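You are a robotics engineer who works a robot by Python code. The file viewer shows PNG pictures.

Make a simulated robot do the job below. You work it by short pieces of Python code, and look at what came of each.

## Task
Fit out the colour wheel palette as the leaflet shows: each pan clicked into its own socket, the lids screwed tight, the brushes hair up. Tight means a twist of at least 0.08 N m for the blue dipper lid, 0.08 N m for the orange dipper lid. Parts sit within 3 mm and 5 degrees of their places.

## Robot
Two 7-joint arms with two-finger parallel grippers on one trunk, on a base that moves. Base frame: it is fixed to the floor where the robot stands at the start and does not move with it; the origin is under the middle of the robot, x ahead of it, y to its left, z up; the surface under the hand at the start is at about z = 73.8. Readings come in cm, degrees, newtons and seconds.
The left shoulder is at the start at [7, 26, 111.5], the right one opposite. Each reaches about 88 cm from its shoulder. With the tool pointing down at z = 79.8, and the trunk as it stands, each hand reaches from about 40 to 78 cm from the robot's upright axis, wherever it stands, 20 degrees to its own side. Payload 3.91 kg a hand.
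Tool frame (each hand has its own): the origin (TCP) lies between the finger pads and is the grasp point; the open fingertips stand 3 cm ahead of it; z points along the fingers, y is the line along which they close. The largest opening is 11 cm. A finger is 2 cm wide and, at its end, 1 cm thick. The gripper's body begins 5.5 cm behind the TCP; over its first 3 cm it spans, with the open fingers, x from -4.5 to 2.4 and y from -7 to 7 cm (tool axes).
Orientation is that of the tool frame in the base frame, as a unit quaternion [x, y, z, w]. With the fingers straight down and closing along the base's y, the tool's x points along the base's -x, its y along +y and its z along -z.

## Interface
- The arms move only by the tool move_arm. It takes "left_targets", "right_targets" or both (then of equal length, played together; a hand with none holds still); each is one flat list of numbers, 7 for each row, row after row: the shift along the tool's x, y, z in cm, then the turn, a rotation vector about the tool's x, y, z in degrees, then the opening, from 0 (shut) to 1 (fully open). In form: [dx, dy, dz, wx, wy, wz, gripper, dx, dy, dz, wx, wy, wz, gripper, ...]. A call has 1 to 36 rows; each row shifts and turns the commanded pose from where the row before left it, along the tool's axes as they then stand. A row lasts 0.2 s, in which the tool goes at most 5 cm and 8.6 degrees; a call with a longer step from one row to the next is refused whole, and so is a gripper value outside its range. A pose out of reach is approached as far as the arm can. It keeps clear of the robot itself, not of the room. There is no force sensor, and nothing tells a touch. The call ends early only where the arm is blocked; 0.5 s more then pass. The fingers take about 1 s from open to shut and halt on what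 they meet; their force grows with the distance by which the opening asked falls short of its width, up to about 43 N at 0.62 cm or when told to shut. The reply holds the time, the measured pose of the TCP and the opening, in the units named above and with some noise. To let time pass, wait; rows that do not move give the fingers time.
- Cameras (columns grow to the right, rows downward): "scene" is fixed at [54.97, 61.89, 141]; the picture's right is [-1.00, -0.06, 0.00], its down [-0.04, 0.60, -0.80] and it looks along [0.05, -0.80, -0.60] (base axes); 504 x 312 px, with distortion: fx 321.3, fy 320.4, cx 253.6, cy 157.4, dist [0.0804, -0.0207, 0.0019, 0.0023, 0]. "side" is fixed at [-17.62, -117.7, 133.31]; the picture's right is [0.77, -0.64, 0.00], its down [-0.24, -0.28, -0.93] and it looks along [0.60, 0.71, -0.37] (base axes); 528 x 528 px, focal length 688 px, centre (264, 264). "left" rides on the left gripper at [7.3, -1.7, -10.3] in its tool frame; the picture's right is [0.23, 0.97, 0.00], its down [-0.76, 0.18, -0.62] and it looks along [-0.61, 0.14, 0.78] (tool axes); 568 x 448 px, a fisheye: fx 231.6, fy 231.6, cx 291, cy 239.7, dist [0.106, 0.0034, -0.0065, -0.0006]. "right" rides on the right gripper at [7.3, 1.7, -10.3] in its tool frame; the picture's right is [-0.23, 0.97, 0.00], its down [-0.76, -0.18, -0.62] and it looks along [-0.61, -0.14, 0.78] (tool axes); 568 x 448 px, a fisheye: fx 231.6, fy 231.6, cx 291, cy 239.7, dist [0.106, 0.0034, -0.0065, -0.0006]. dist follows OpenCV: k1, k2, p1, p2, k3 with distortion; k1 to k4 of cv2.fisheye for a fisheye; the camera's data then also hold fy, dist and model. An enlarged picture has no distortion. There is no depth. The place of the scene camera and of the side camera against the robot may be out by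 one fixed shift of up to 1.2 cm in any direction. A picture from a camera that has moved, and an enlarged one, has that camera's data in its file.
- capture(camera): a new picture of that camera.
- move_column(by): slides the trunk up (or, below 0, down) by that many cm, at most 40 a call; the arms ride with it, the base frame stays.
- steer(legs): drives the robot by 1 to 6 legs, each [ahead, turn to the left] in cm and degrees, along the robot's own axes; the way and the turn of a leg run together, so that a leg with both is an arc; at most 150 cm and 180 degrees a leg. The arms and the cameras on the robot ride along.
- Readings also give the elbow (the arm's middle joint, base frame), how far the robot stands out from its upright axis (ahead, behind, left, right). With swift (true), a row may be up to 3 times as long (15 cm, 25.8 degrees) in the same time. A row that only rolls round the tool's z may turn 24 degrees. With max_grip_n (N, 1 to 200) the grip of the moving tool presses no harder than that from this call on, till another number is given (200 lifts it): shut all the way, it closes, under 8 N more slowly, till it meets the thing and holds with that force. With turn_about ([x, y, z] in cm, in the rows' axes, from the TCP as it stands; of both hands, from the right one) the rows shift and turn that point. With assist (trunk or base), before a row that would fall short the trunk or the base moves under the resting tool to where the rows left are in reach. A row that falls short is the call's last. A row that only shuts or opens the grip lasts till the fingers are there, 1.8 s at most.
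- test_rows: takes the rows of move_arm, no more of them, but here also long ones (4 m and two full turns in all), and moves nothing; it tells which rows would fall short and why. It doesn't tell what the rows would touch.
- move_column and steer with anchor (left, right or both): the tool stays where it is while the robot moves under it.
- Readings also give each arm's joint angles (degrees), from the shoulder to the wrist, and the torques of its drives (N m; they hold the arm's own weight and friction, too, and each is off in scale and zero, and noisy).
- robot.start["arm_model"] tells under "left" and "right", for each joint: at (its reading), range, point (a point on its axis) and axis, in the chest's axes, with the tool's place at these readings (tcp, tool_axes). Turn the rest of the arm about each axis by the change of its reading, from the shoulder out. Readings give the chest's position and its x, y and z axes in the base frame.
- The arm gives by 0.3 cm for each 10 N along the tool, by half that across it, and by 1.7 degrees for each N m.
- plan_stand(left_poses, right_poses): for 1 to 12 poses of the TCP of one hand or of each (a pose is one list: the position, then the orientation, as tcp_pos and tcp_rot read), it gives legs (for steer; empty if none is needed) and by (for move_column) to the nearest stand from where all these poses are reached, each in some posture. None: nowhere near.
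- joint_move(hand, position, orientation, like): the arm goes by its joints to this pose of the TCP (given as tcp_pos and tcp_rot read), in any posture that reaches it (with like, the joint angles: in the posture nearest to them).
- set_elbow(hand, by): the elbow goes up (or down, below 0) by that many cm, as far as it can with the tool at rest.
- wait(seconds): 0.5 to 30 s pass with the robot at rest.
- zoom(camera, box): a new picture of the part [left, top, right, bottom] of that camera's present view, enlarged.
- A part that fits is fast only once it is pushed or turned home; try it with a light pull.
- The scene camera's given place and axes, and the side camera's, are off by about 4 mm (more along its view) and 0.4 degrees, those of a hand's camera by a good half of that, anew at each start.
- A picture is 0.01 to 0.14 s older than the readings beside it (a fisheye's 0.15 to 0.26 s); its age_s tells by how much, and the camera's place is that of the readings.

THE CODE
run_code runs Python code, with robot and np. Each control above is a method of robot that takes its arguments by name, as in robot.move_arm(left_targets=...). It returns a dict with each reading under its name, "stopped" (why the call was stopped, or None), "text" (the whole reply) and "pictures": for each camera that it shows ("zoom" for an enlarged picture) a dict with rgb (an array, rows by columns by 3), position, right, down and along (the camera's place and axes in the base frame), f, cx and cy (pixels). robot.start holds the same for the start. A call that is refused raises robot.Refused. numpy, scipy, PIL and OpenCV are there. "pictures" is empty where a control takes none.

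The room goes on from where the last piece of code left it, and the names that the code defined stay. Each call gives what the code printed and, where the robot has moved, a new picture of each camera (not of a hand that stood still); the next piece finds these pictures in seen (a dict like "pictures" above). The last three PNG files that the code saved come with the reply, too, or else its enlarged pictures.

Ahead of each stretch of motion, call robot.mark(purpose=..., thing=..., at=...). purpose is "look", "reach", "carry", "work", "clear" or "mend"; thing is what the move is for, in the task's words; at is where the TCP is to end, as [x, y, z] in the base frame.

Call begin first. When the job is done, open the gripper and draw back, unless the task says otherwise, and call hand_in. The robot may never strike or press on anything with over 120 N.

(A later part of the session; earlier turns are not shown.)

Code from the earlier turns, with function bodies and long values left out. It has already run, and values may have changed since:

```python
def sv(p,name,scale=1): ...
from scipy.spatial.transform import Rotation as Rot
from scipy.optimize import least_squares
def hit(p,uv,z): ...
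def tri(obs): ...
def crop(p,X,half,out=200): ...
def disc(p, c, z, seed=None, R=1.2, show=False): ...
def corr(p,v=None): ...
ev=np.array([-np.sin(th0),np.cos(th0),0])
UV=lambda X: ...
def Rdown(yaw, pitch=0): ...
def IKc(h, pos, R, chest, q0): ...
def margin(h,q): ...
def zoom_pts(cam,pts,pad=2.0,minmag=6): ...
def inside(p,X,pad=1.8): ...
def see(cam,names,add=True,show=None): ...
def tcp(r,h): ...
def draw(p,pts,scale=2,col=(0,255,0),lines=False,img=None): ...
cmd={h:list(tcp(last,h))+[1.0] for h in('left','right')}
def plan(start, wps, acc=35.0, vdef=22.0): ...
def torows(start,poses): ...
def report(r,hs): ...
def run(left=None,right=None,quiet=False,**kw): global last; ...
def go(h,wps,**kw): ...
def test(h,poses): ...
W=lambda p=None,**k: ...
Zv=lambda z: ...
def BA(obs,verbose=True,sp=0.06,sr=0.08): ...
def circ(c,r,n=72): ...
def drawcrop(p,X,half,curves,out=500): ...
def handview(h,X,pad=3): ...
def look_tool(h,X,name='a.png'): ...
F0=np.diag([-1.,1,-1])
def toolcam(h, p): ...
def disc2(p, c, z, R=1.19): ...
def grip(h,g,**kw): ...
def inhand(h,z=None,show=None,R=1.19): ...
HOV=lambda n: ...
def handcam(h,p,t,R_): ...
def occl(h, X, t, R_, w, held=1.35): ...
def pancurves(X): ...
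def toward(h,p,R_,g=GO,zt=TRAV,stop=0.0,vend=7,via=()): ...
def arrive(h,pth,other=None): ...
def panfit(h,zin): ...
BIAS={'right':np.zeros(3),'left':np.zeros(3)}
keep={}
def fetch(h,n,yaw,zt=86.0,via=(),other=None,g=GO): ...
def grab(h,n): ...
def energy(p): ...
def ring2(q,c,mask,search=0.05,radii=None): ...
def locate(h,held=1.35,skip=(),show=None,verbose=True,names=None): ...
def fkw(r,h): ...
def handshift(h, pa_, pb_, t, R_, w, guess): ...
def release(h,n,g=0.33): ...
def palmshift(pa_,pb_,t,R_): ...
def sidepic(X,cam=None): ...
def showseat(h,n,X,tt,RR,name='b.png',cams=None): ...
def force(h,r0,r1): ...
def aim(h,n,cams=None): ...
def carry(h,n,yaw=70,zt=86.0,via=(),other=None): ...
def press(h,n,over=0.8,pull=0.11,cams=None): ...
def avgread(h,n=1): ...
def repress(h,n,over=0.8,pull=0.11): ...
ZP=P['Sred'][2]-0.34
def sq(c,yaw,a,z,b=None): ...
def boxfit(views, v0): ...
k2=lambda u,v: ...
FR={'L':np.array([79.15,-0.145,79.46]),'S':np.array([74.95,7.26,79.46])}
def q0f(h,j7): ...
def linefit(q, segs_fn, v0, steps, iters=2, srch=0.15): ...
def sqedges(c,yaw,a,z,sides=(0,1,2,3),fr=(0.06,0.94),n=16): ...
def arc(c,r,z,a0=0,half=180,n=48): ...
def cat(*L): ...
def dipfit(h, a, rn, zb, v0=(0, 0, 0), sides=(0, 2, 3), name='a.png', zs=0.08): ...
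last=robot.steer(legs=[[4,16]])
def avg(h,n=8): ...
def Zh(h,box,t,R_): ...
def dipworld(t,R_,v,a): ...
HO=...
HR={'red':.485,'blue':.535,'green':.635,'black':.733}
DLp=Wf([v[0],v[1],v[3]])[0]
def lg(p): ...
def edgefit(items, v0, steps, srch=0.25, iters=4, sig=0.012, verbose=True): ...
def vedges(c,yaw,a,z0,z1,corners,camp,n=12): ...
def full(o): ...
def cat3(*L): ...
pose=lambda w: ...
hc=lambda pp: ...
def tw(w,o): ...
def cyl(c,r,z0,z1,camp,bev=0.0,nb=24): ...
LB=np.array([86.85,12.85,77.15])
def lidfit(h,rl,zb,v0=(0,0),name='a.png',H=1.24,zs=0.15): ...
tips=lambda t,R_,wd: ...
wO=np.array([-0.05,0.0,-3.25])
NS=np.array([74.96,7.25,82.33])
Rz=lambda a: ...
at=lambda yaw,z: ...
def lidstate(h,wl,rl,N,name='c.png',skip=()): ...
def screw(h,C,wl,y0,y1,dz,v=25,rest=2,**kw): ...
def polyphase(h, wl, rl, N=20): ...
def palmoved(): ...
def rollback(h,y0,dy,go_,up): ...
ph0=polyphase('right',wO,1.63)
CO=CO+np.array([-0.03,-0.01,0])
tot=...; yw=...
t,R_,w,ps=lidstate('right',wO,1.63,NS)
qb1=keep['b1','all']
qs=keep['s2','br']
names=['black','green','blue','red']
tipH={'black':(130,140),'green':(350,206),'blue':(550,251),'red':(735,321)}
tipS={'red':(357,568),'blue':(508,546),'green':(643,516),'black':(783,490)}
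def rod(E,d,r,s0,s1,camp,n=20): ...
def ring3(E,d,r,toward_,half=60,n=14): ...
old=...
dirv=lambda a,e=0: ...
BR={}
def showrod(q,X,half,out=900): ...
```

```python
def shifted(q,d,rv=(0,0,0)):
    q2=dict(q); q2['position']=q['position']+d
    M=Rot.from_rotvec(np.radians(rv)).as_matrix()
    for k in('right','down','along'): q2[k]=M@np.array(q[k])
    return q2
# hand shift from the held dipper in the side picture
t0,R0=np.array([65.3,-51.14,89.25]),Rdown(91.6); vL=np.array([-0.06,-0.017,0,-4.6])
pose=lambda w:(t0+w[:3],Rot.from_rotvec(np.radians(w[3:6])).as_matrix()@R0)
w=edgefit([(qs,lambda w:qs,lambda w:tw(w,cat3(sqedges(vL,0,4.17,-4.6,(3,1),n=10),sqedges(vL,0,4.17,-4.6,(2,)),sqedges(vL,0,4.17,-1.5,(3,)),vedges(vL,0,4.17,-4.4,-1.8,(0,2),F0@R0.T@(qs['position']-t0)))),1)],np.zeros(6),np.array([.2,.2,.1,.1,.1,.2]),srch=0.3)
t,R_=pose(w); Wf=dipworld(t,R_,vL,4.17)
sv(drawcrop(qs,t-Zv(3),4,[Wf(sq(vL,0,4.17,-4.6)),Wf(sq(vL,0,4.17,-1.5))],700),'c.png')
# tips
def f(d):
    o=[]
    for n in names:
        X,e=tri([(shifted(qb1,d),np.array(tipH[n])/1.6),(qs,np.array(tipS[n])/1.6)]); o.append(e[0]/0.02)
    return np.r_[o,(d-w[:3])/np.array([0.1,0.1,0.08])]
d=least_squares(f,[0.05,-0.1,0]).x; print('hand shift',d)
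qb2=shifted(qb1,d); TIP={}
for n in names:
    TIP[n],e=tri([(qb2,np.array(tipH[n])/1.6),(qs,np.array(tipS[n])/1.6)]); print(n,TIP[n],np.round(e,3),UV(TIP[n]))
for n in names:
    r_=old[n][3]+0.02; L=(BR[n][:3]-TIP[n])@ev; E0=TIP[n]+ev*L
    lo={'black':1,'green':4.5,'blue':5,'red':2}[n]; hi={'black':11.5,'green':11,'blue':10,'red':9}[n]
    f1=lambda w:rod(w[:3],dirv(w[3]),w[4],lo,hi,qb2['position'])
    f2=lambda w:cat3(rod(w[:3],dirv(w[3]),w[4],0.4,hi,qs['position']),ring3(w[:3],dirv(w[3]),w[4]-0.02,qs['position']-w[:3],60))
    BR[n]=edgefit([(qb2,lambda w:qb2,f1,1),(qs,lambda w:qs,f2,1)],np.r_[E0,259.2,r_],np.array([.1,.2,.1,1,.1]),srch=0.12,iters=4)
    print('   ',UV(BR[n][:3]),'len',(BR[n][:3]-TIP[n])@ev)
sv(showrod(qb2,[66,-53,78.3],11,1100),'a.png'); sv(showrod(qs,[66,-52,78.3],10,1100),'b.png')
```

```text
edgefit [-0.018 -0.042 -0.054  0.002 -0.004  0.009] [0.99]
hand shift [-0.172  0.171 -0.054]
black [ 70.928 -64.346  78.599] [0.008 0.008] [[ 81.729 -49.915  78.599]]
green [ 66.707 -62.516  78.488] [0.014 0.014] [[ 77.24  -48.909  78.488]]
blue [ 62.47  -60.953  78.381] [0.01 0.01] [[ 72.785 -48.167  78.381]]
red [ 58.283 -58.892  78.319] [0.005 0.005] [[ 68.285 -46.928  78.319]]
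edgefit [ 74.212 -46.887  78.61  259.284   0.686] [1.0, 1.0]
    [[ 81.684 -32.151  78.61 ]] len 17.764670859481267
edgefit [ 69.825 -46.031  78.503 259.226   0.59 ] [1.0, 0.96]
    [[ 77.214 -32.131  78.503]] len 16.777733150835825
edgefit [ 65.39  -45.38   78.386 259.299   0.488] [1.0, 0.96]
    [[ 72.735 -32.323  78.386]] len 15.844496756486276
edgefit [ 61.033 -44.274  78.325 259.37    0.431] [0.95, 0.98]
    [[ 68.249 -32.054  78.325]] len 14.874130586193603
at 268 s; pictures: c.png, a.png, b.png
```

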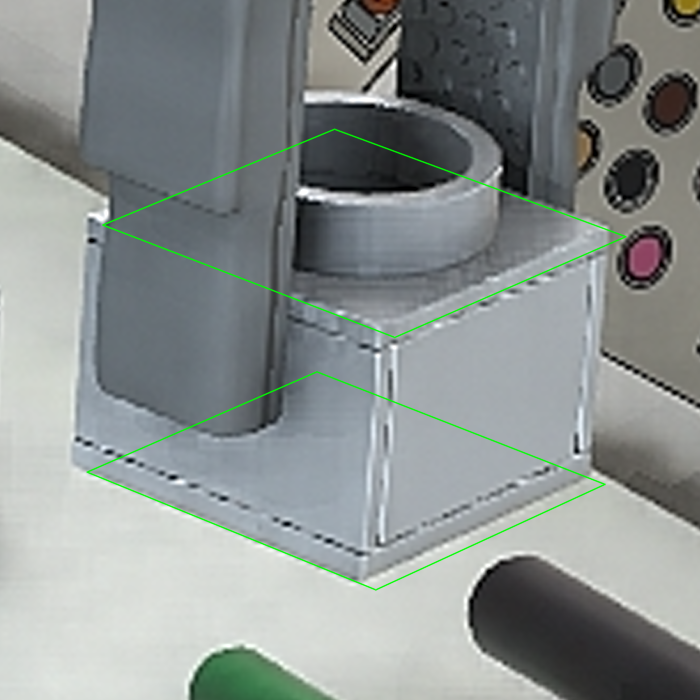

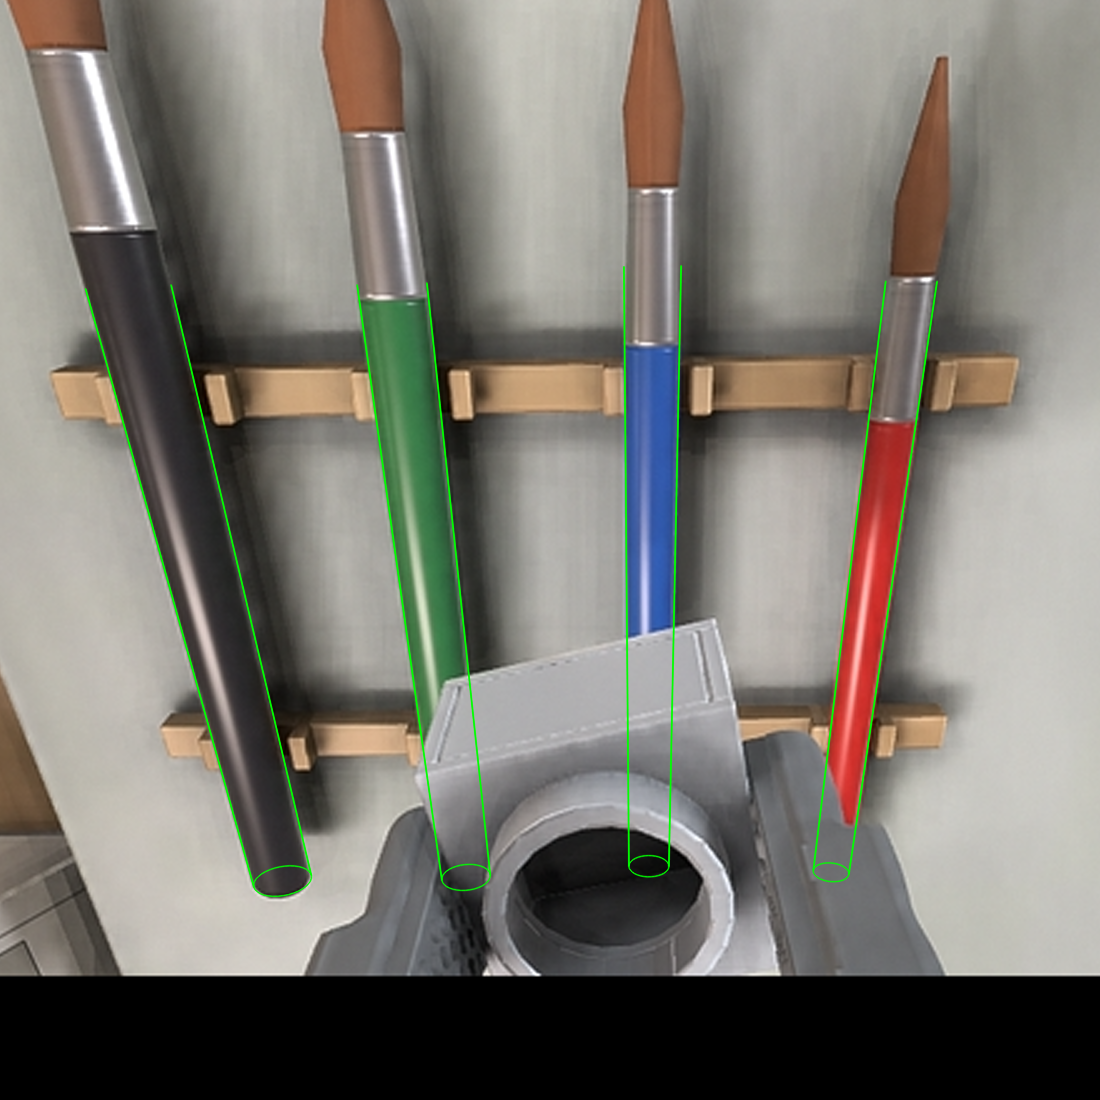

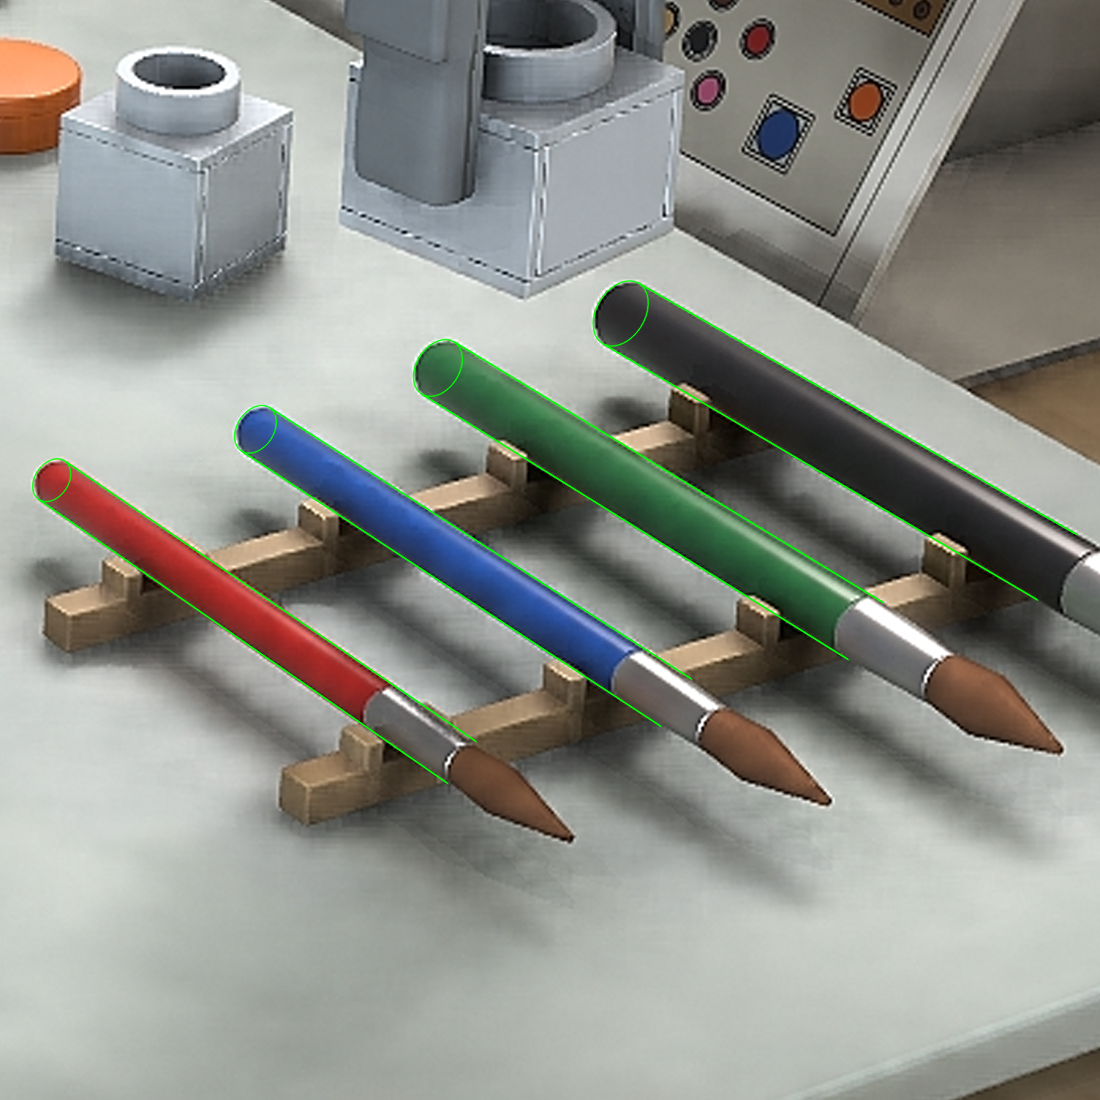

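```python
hk=['red','blue','green','black']
def holes(w):
    d=dirv(w[3]); return [np.r_[w[0],w[1],w[2]]+d*w[4]*i for i in range(4)]
its=[]
for k in [('r7','holes'),('r3','holes'),('r4','holes'),('r6','holes'),('s3','holes')]:
    q=keep[k]
    its.append((q,(lambda q:lambda w:q)(q),lambda w:cat3(*[arc(c,w[5+i],c[2],n=36) for i,c in enumerate(holes(w))]),{'r7':1,'r6':0.5}.get(k[0],0.7)))
wh=edgefit(its,[65.22,1.17,81.9,79.2,2.9,.485,.535,.635,.733],np.array([.2,.2,.2,1,.1,.1,.1,.1,.1]),srch=0.15,iters=4,sig=0.02)
for i,n in enumerate(hk): HO[n]=holes(wh)[i]; HR[n]=wh[5+i]
print(HO,HR)
for it,k in zip(its,['r7','r3','r4','r6','s3']):
    w=edgefit([it],wh,np.array([.2,.2,1e-4,1,.1,.1,.1,.1,.1]),srch=0.1,iters=3,sig=0.02)
q=keep['r7','holes']; sv(drawcrop(q,(HO['red']+HO['black'])/2,6.5,[circ(HO[k],HR[k]) for k in HO],1200),'a.png')
sv(np.hstack([crop(q,HO[k],1.2,450) for k in('green','black')]),'b.png')
for px in [(190,523),(195,553),(770,514),(772,543),(240,742),(245,768),(730,736),(728,764)]: print(px,UV(hit(qb2,np.array(px)/1.6,77.9)).round(2))
```

```text
edgefit [65.17   1.213 81.873 79.181  2.897  0.491  0.541  0.64   0.74 ] [1.0, 1.0, 1.0, 1.0, 1.0]
{'red': array([65.17 ,  1.213, 81.873]), 'blue': array([65.714,  4.058, 81.873]), 'green': array([66.258,  6.903, 81.873]), 'black': array([66.802,  9.749, 81.873])} {'red': np.float64(0.49074160909952175), 'blue': np.float64(0.5411678523448734), 'green': np.float64(0.6402946822417888), 'black': np.float64(0.739677832261308)}
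edgefit [65.175  1.217 81.873 79.186  2.893  0.489  0.541  0.642  0.74 ] [1.0]
edgefit [65.189  1.221 81.873 79.063  2.895  0.492  0.542  0.639  0.736] [1.0]
edgefit [65.164  1.204 81.873 79.276  2.903  0.495  0.543  0.641  0.739] [1.0]
edgefit [65.13   1.179 81.873 79.172  2.916  0.495  0.543  0.64   0.741] [1.0]
edgefit [65.15   1.214 81.873 79.169  2.901  0.487  0.544  0.632  0.735] [1.0]
(190, 523) [[ 83.12 -42.81  77.9 ]]
(195, 553) [[ 83.23 -42.04  77.9 ]]
(770, 514) [[ 66.42 -42.84  77.9 ]]
(772, 543) [[ 66.2  -42.11  77.9 ]]
(240, 742) [[ 83.61 -36.14  77.9 ]]
(245, 768) [[ 83.71 -35.14  77.9 ]]
(730, 736) [[ 66.35 -36.15  77.9 ]]
(728, 764) [[ 66.23 -35.09  77.9 ]]
at 268 s; pictures: a.png, b.png
```

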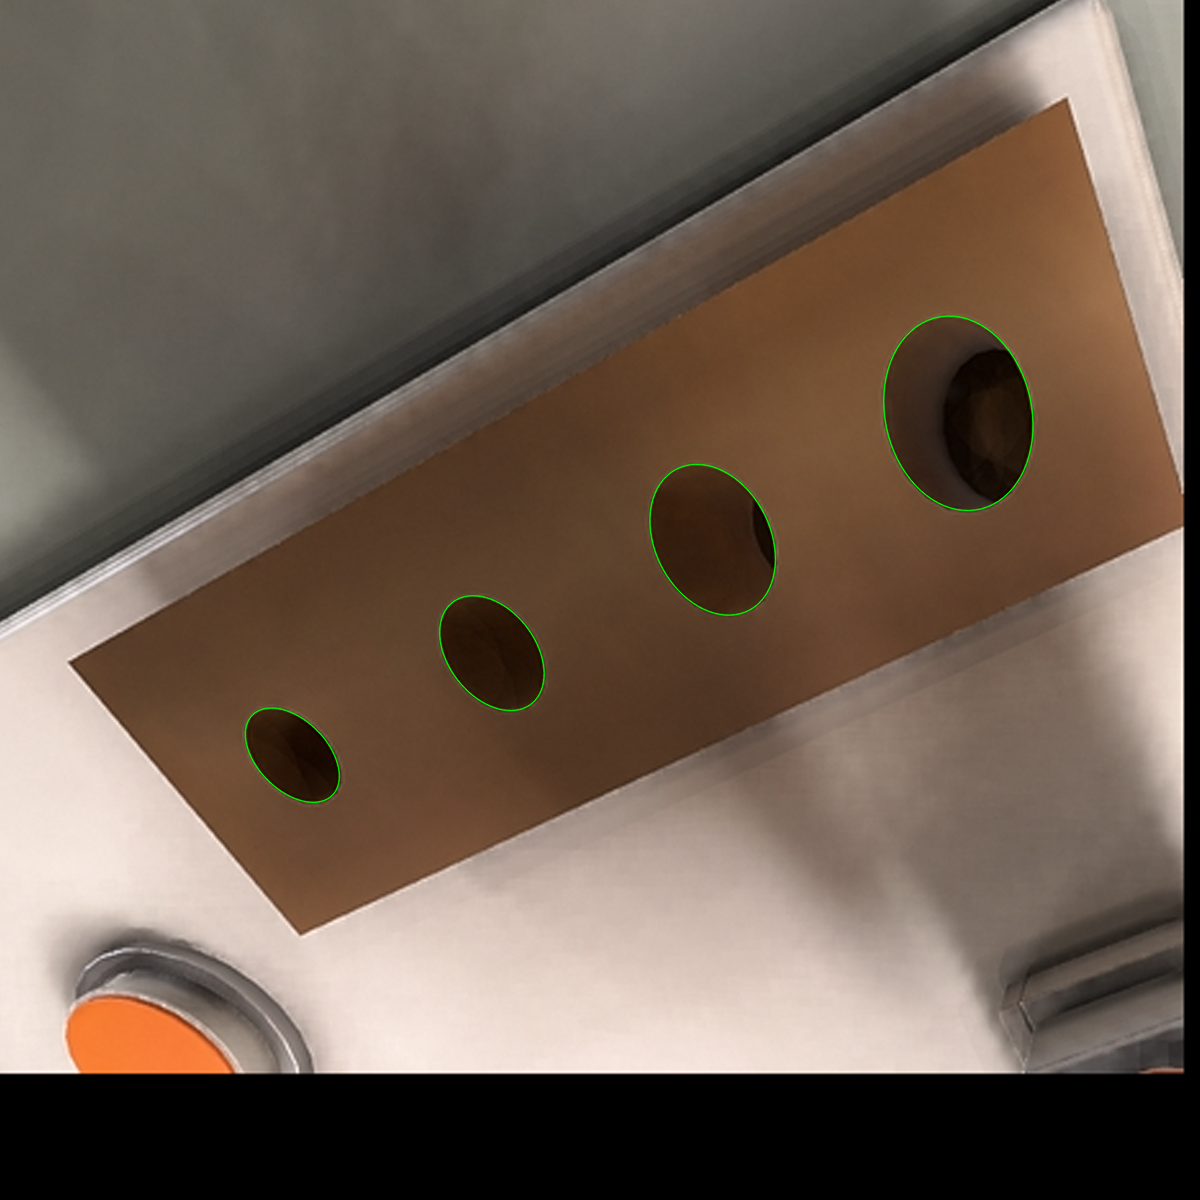

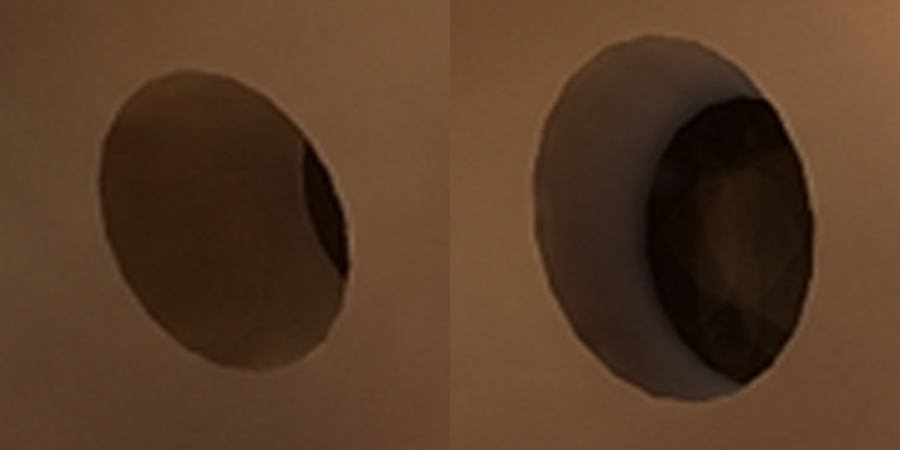

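```python
q=keep['r7','holes']
wd=edgefit([(q,lambda w:q,lambda w:arc(HO['black'],0.74,w[0],259,40,20),1)],[78.8],np.array([1.]),srch=0.3); print('hole depth',81.873-wd[0])
Rpk=Rdown(259.25,-40); Rpl=Rdown(79.25,50)
GZ={'black':2.45,'green':2.5,'blue':2.6,'red':2.65}; GS=6.2
def pickpose(n): return BR[n][:3]+dirv(BR[n][3])*GS-Rpk[:,2]*GZ[n]
def placepose(n,h): return HO[n]+Zv(GS+h)-Rpl[:,2]*GZ[n]
p0=cmd['right'][0]
seq=[[p0+Zv(5),Rdown(66),.4],[np.array([74,-22,90]),Rdown(160,-12),.3],[pickpose('black')+Zv(6),Rpk,.3],[pickpose('black'),Rpk,.3]]
print(test('right',seq))
ch=(np.array(last['chest position']),3.8)
for n in names:
    q1,e,el=IKc('right',pickpose(n),Rpk,ch,np.array([90,50,-120,110,-60,0,-150.])); print(n,'pick',q1.round(0),round(e,2),margin('right',q1).round(0))
    for h in(1,-3.2):
        q1,e,el=IKc('right',placepose(n,h),Rpl,ch,np.array([90,0,-120,110,-60,0,100.])); print(n,'place',q1.round(0),round(e,2),margin('right',q1).round(0))
print(test('left',[[LB+Zv(11),Rdown(275),.5],[LB+Zv(3.2),Rdown(275),.5]]))
print(yw,cmd['right'])
```

```text
edgefit [78.372] [1.0]
hole depth 3.5006448685888785
every row is in reach
black pick [  72.   75. -108.   73.  -41.   44. -159.] 0.0 [98. 72. 39. 71. 43. 71. 13.]
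black place [ 65.  19. -87. 120. -41. -34.  87.] 0.0 [105.  42.  60.  24.  43.  81.  85.]
black place [ 57.  20. -85. 116. -38. -35.  76.] 0.0 [113.  43.  62.  28.  46.  80.  96.]
green pick [  59.   81.  -95.   83.  -42.   38. -160.] 0.0 [111.  66.  52.  61.  42.  77.  12.]
green place [ 61.  23. -83. 124. -45. -35.  86.] 0.0 [109.  46.  64.  20.  39.  80.  86.]
green place [ 56.  24. -85. 120. -38. -34.  76.] 0.0 [114.  47.  62.  24.  46.  81.  96.]
blue pick [  37.   87.  -76.   91.  -38.   35. -159.] 0.0 [103.  60.  71.  53.  46.  80.  13.]
blue place [ 61.  28. -82. 128. -44. -34.  85.] 0.0 [109.  51.  65.  16.  40.  81.  87.]
blue place [ 56.  29. -85. 123. -37. -34.  75.] 0.0 [114.  52.  62.  21.  47.  81.  97.]
red pick [  -5.   93.  -44.   99.  -25.   33. -155.] 0.0 [ 61.  54. 103.  45.  59.  82.  17.]
red place [ 61.  33. -83. 131. -43. -33.  84.] 0.0 [109.  56.  64.  13.  41.  82.  88.]
red place [ 50.  33. -78. 126. -41. -33.  72.] 0.0 [116.  56.  69.  18.  43.  82. 100.]
every row is in reach
66 [array([75.23 ,  6.986, 84.55 ]), array([[-0.407, -0.914,  0.   ],
       [-0.914,  0.407,  0.   ],
       [-0.   ,  0.   , -1.   ]]), 0.0]
at 268 s; pictures: scene, side
```

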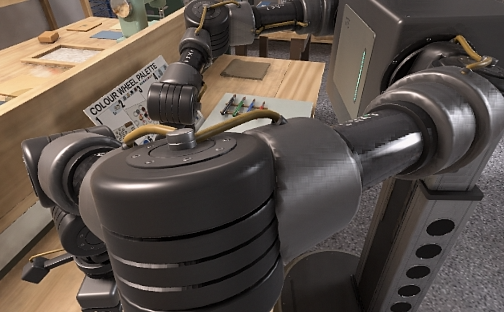

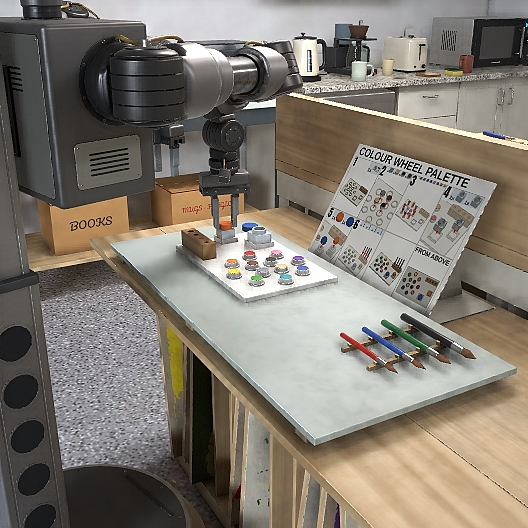

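```python
robot.mark(purpose='clear',thing='orange lid',at=[75.0,7.2,90.0])
grip('right',0.40,quiet=True,max_grip_n=200)
BIAS['right']=np.array([-0.15,0.22,0.1]); BIAS['left']=np.array([0.0,0.0,-0.22])
p0=cmd['right'][0]; hv=pickpose('black')+Zv(3.0)-BIAS['right']
rp=plan(cmd['right'],[W(p0+Zv(5.5),b=2.5,v=12),W([73.5,-24,90],R=Rdown(165,-14),g=0.3,b=8,v=26),W(hv+Zv(4),R=Rpk,g=0.28,b=3.5,v=26),W(hv+Zv(0.5),v=9),W(hv,v=2.2)])
tg=LB+Zv(3+1.0)-BIAS['left']
lp=plan(cmd['left'],[W([tg[0],tg[1],88.5],R=Rdown(275),g=0.53,b=4,v=20),W(tg+Zv(0.6),v=8),W(tg,v=2.2)])
print(len(rp),len(lp))
lp=[list(cmd['left'])]*max(3,min(6,len(rp)-len(lp)))+lp
robot.mark(purpose='reach',thing='blue lid',at=[float(x) for x in LB+Zv(3.25)])
n=max(len(rp),len(lp))+3
r=run(right=rp+[rp[-1]]*(n-len(rp)),left=lp)
w=lidfit('left',2.03,-4.0)
t,R_,res=locate('left',held=0); print(t,t-cmd['left'][0])
ps=sidepic(NS); sv(drawcrop(ps,NS,3.0,[circ(NS+Zv(0.44),1.63),sq(NS,-10.8,3.39,ZP+3.12)],1000),'c.png')
```

```text
30 21
left t 275.5 tcp [86.87 12.91 81.16] err [ 0.02  0.06 -0.21] rot [ 0.01 -0.16  0.11] w 5.88 
   q [86.3, 4.6, -116.3, 59.7, -64.7, 9.7, 59.5] tau [37.42, 0.9, 7.28, -1.13, 0.0, -0.1, -0.09] chest z 121.0
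right t 275.5 tcp [ 72.8  -54.59  83.64] err [-0.116  0.156  0.253] rot [-0.22 -0.02  0.2 ] w 3.14 
   q [89.1, 76.1, -126.3, 77.7, -36.9, 44.4, -154.1] tau [11.84, 0.21, 8.09, -0.73, 0.41, 0.65, -0.11] chest z 121.0
edgefit [-0.001 -0.082 -4.066] [0.99]
Traceback (most recent call last):
  File "code131", line 14, in <module>
    t,R_,res=locate('left',held=0); print(t,t-cmd['left'][0])
             ~~~~~~^^^^^^^^^^^^^^^
  File "code62", line 49, in locate
    c,rr,med,fr,col=disc(q,X,X[2],seed=1); s=rr
                    ~~~~^^^^^^^^^^^^^^^^^
  File "code8", line 38, in disc
    E=np.array(E); v,med,fr=fitcirc(E,c); c=v[:2]
                            ~~~~~~~^^^^^
  File "code8", line 10, in fitcirc
    s=least_squares(f,[c0[0],c0[1],np.median(np.hypot(P[:,0]-c0[0],P[:,1]-c0[1]))],loss='cauchy',f_scale=fs)
                                                      ~^^^^^
IndexError: too many indices for array: array is 1-dimensional, but 2 were indexed
at 276 s; pictures: scene, right, left, side, a.png
```

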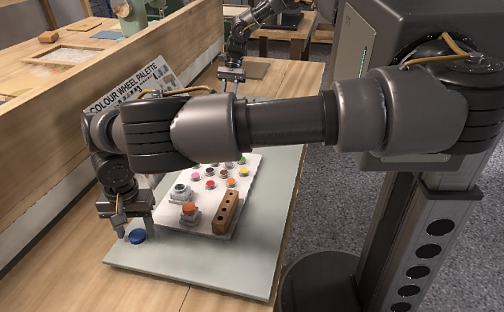

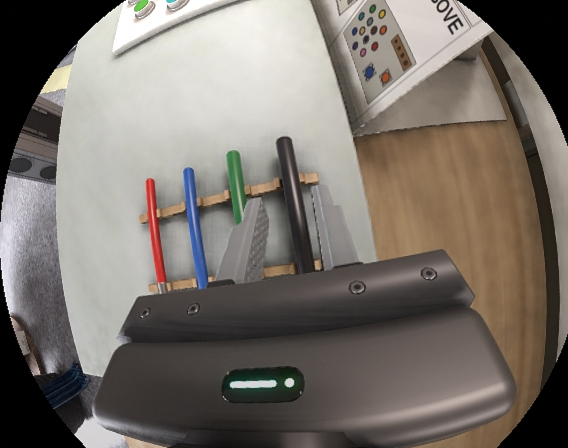

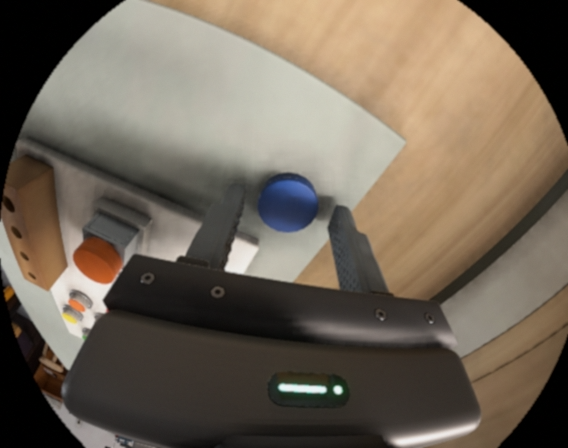

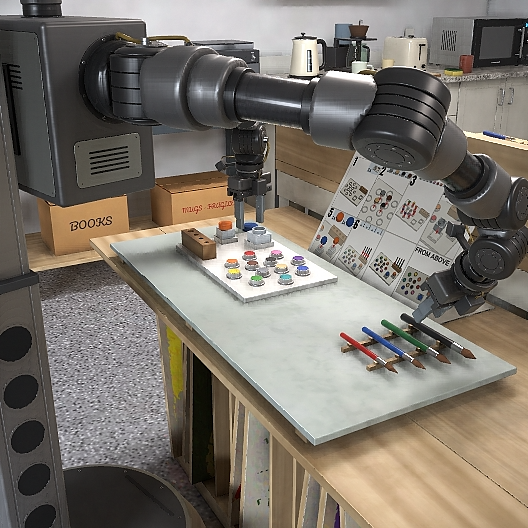

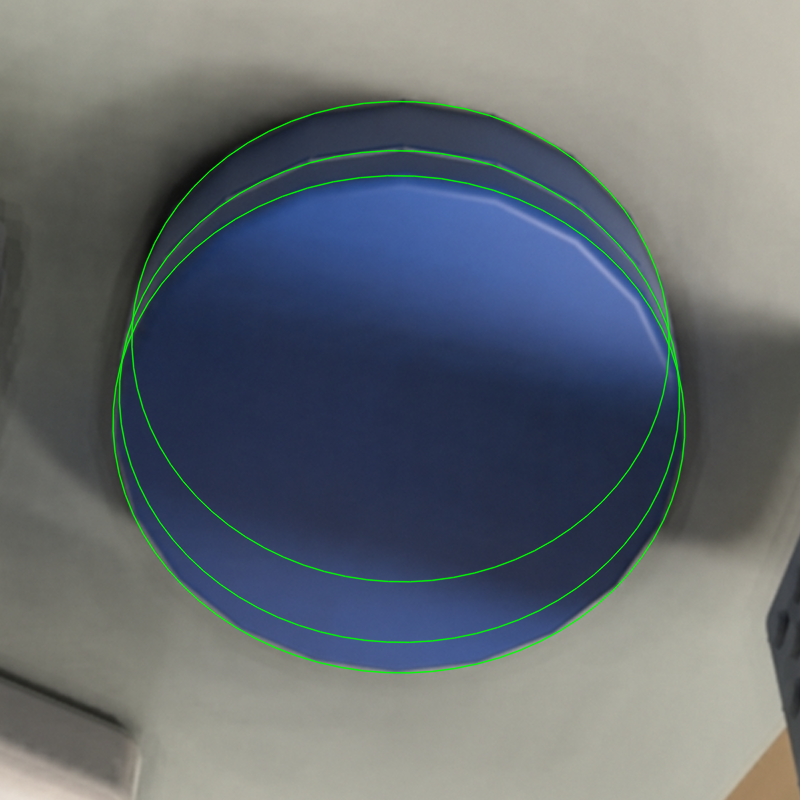

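```python
_disc=disc
def disc(*a,**k):
    try: return _disc(*a,**k)
    except Exception: return np.zeros(3),0,0,0,0
p1=cmd['left'][0]+Rz(275).apply([-0.01,-0.08,0])-Zv(0.74)
pth=plan(cmd['left'],[W(p1,v=2.0,g=0.49)])
run(left=pth+[pth[-1]],quiet=True)
grip('left',0.0,max_grip_n=25)
wB=lidfit('left',2.03,-3.28,zs=0.08)
pc=corr(zoom_pts('scene',LB+Zv(1),pad=3)); sv(drawcrop(pc,LB+Zv(1.2),4,[circ(LB,2.03)],800),'b.png')
ps=sidepic(NS); sv(drawcrop(ps,NS,3.0,[circ(NS+Zv(0.44),1.63),sq(NS,-10.8,3.39,ZP+3.12)],1000),'c.png')
```

```text
left t 278.1 tcp [86.87 12.8  80.39] err [ 0.101 -0.053 -0.24 ] rot [ 0.01 -0.16  0.03] w 3.95 
   q [85.4, 4.4, -116.6, 58.9, -64.3, 9.5, 59.2] tau [37.03, 1.42, 7.35, -1.19, -0.04, -0.03, -0.08] chest z 121.0
edgefit [-0.034 -0.006 -3.272] [0.97]
at 278 s; pictures: scene, left, side, a.png, b.png, c.png
```

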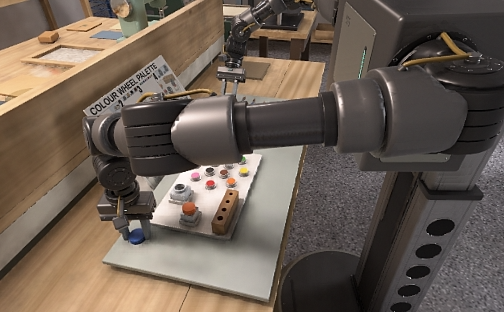

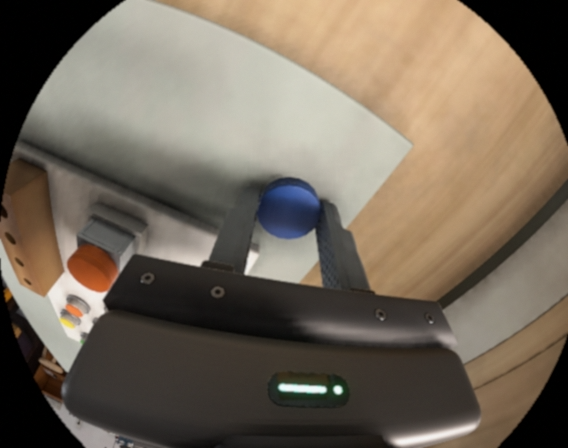

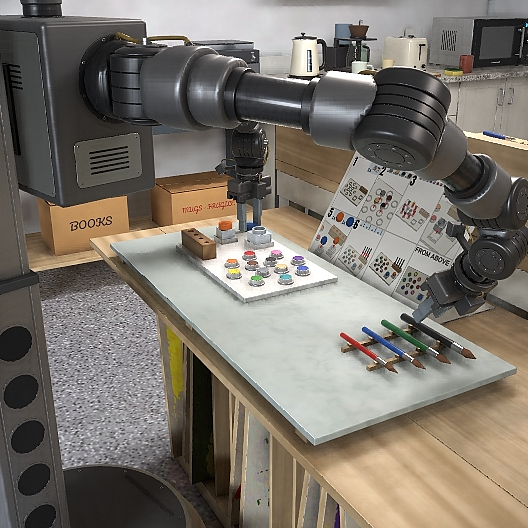

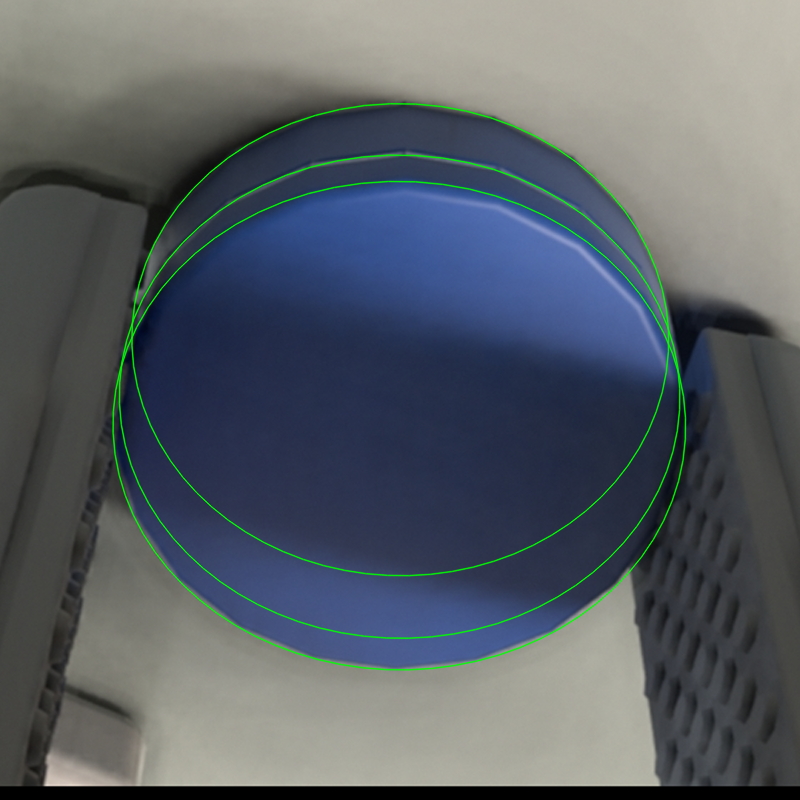

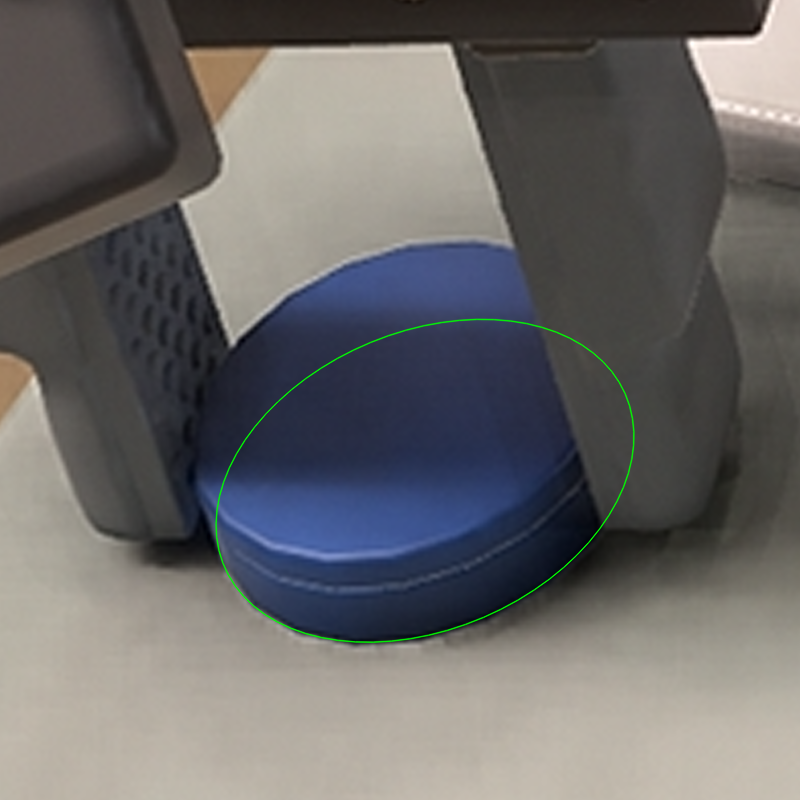

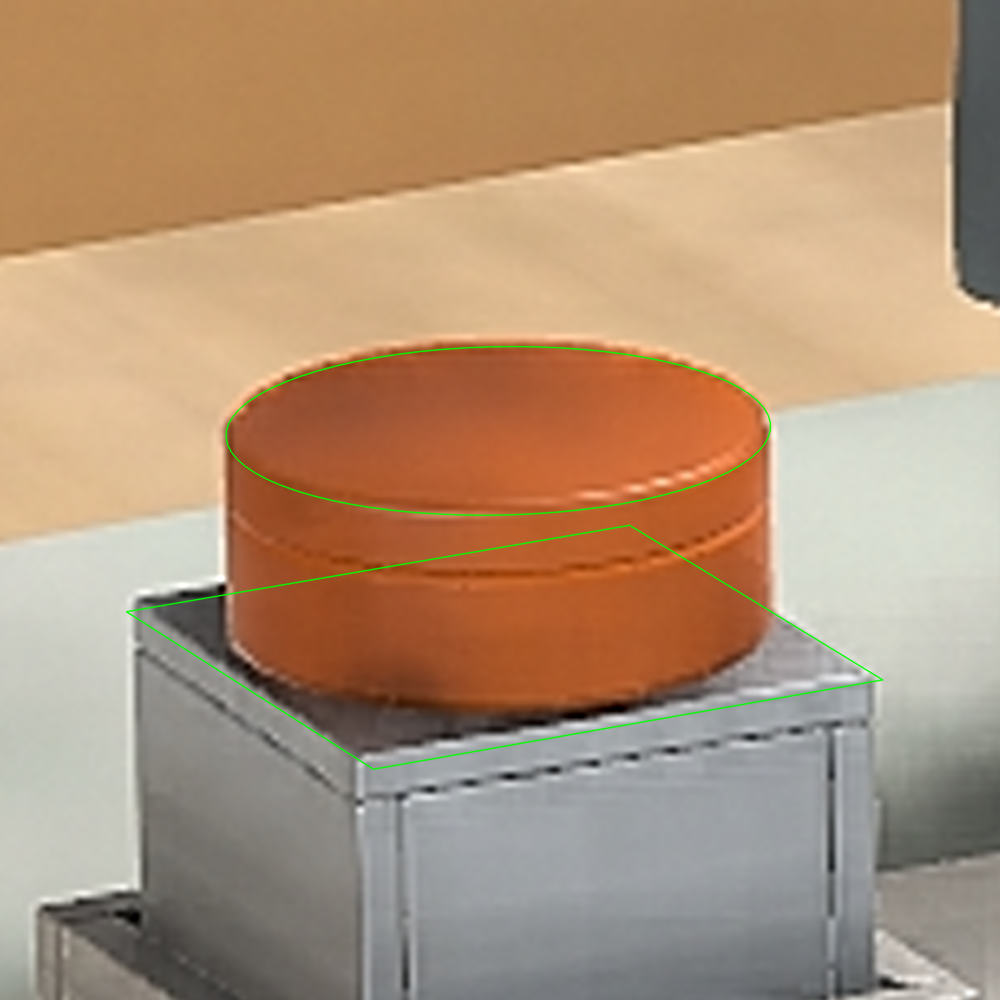

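```python
wB=np.array([-0.035,-0.005,-3.26]); NL=np.r_[DLp[:2],82.33]; print(NL)
tg=NL+Zv(0.5)-Rz(345).apply(wB)-np.array([0.05,0.0,-0.22])
robot.mark(purpose='carry',thing='blue lid',at=[79.17,-0.14,85.2])
p0=cmd['left'][0]
pth=plan(cmd['left'],[W([p0[0],p0[1],88.0],b=2.5,v=14),W([tg[0],tg[1],88.6],R=Rdown(345),b=1.6,v=24),W(tg+Zv(0.6),v=7),W(tg,v=2.0)])
r=arrive('left',pth)
t,R_,w,ps=lidstate('left',wB,2.03,NL)
p=zoom_pts('left',NL-Zv(1),pad=4); q=handcam('left',p,t,R_)
sv(drawcrop(q,NL-Zv(1),4,[sq(NL,-10.8,4.17,ZP+3.12),sq(FR['L'],-10.8,5.05,79.46)],900),'b.png')
```

```text
[79.185 -0.134 82.33 ]
left t 282.1 tcp [78.98 -0.06 86.17] err [-0.19   0.079 -0.14 ] rot [ 0.08 -0.24 -0.29] w 3.95 
   q [90.5, -4.4, -109.7, 76.0, -70.8, 4.9, 152.3] tau [33.99, 1.41, 8.89, -0.47, 0.01, -0.06, -0.1] chest z 120.78
locate [ 0.087 -0.06  -0.059 -0.015  0.07   0.161] {'blue': 1.0, 'teal': 0.3, 'green': 0.5, 'orange': 0.4, 'red': 0.2, 'pink': 1.3, 'purple': 0.9, 'tan': 1.5, 'brown': 0.9, 'black': 1.2}
edgefit [-0.053 -0.012 -3.249] [0.93]
cam-cmd [-0.103  0.019 -0.199] lid bottom - neck top [-0.143  0.023  0.521]
at 282 s; pictures: scene, left, side, a.png, c.png, b.png
```

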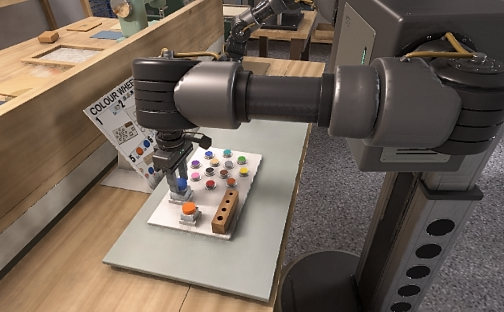

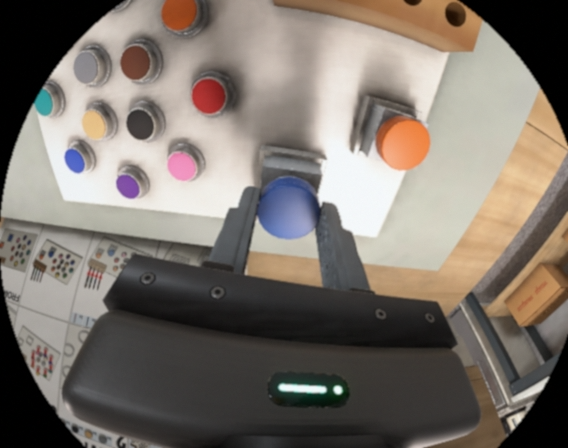

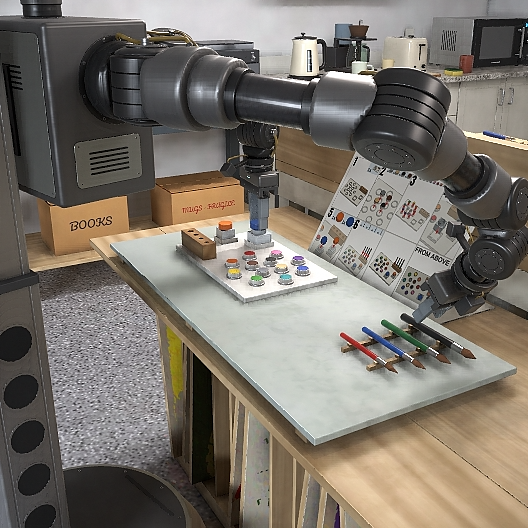

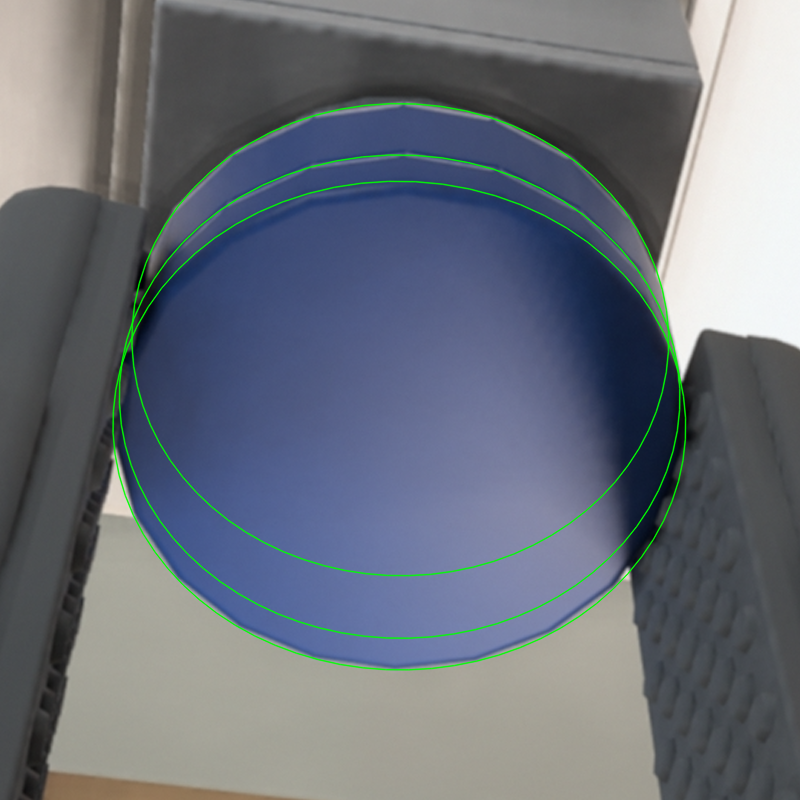

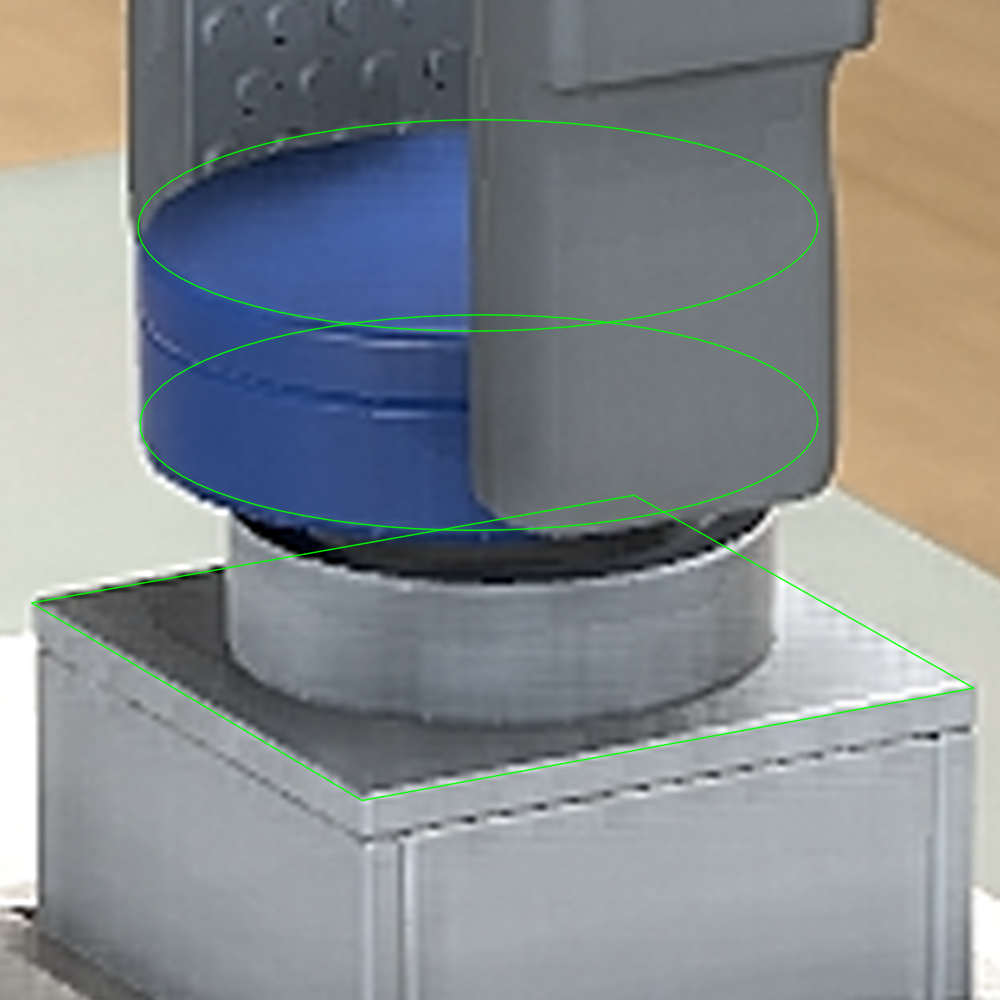

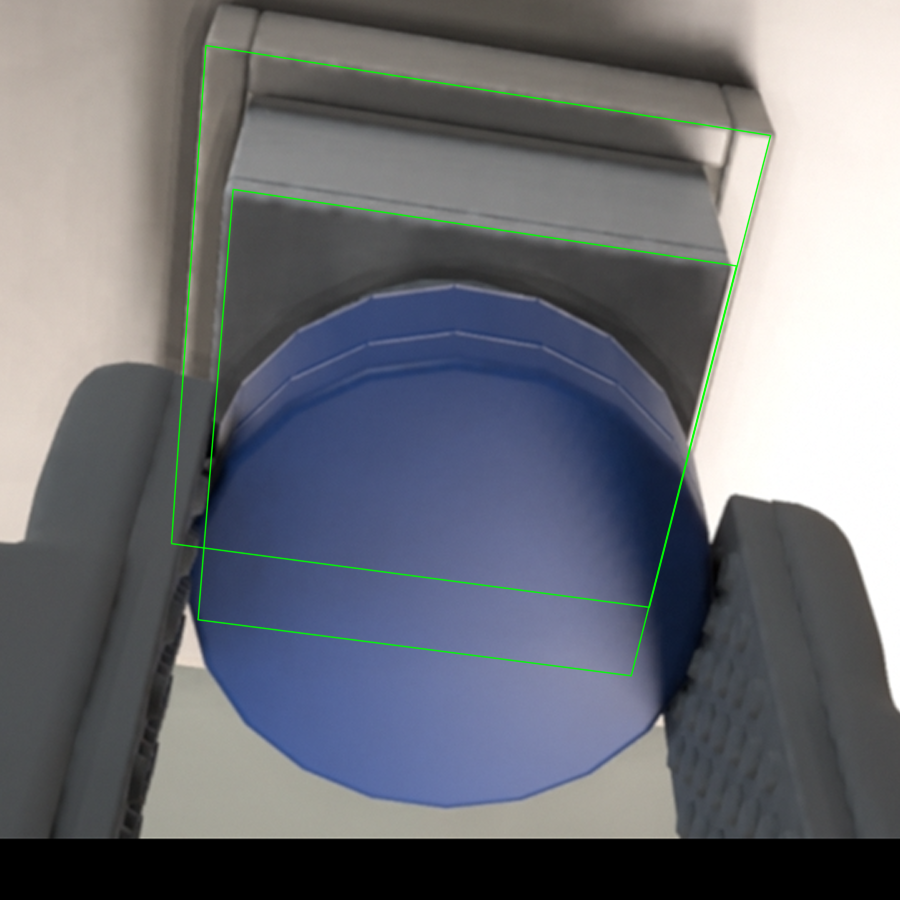

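```python
r0=last; p0=cmd['left'][0].copy(); c=np.array([0.125,-0.05,0])
CB=p0+c+Rz(345).apply([wB[0],wB[1],0]); zc=p0[2]-0.47
atB=lambda yaw,z:np.r_[CB[:2],z]-Rz(yaw).apply([wB[0],wB[1],0])
pth=plan(cmd['left'],[W(atB(345,zc+0.18),v=1.2,b=0.1),W(atB(345,zc-0.58),v=1.5)])
r=run(left=pth+[pth[-1]]*2)
print('force',force('left',r0,r))
t,R_,w,ps=lidstate('left',wB,2.03,NL)
print(polyphase('left',wB,2.03))
```

```text
left t 283.7 tcp [79.27 -0.16 85.38] err [-0.025  0.029  0.12 ] rot [ 0.23 -0.03 -0.06] w 3.95 
   q [89.7, -4.9, -110.3, 74.4, -70.5, 4.8, 151.3] tau [29.98, 1.21, 7.54, -0.65, 0.25, -0.35, -0.05] chest z 120.89
force [ 1.349 -1.41  -9.231]
locate [-0.065  0.003 -0.038 -0.015  0.025 -0.024] {'blue': 1.4, 'teal': 0.2, 'red': 0.7, 'pink': 1.0, 'purple': 0.9, 'tan': 1.3, 'brown': 0.4, 'black': 1.5}
edgefit [-0.047 -0.013 -3.261] [0.97]
cam-cmd [-0.089  0.032  0.082] lid bottom - neck top [-0.014 -0.006 -0.248]
[(np.float64(11.7), np.float64(0.0098)), (np.float64(12.1), np.float64(0.0099))]
at 284 s; pictures: scene, left, side, a.png, c.png
```

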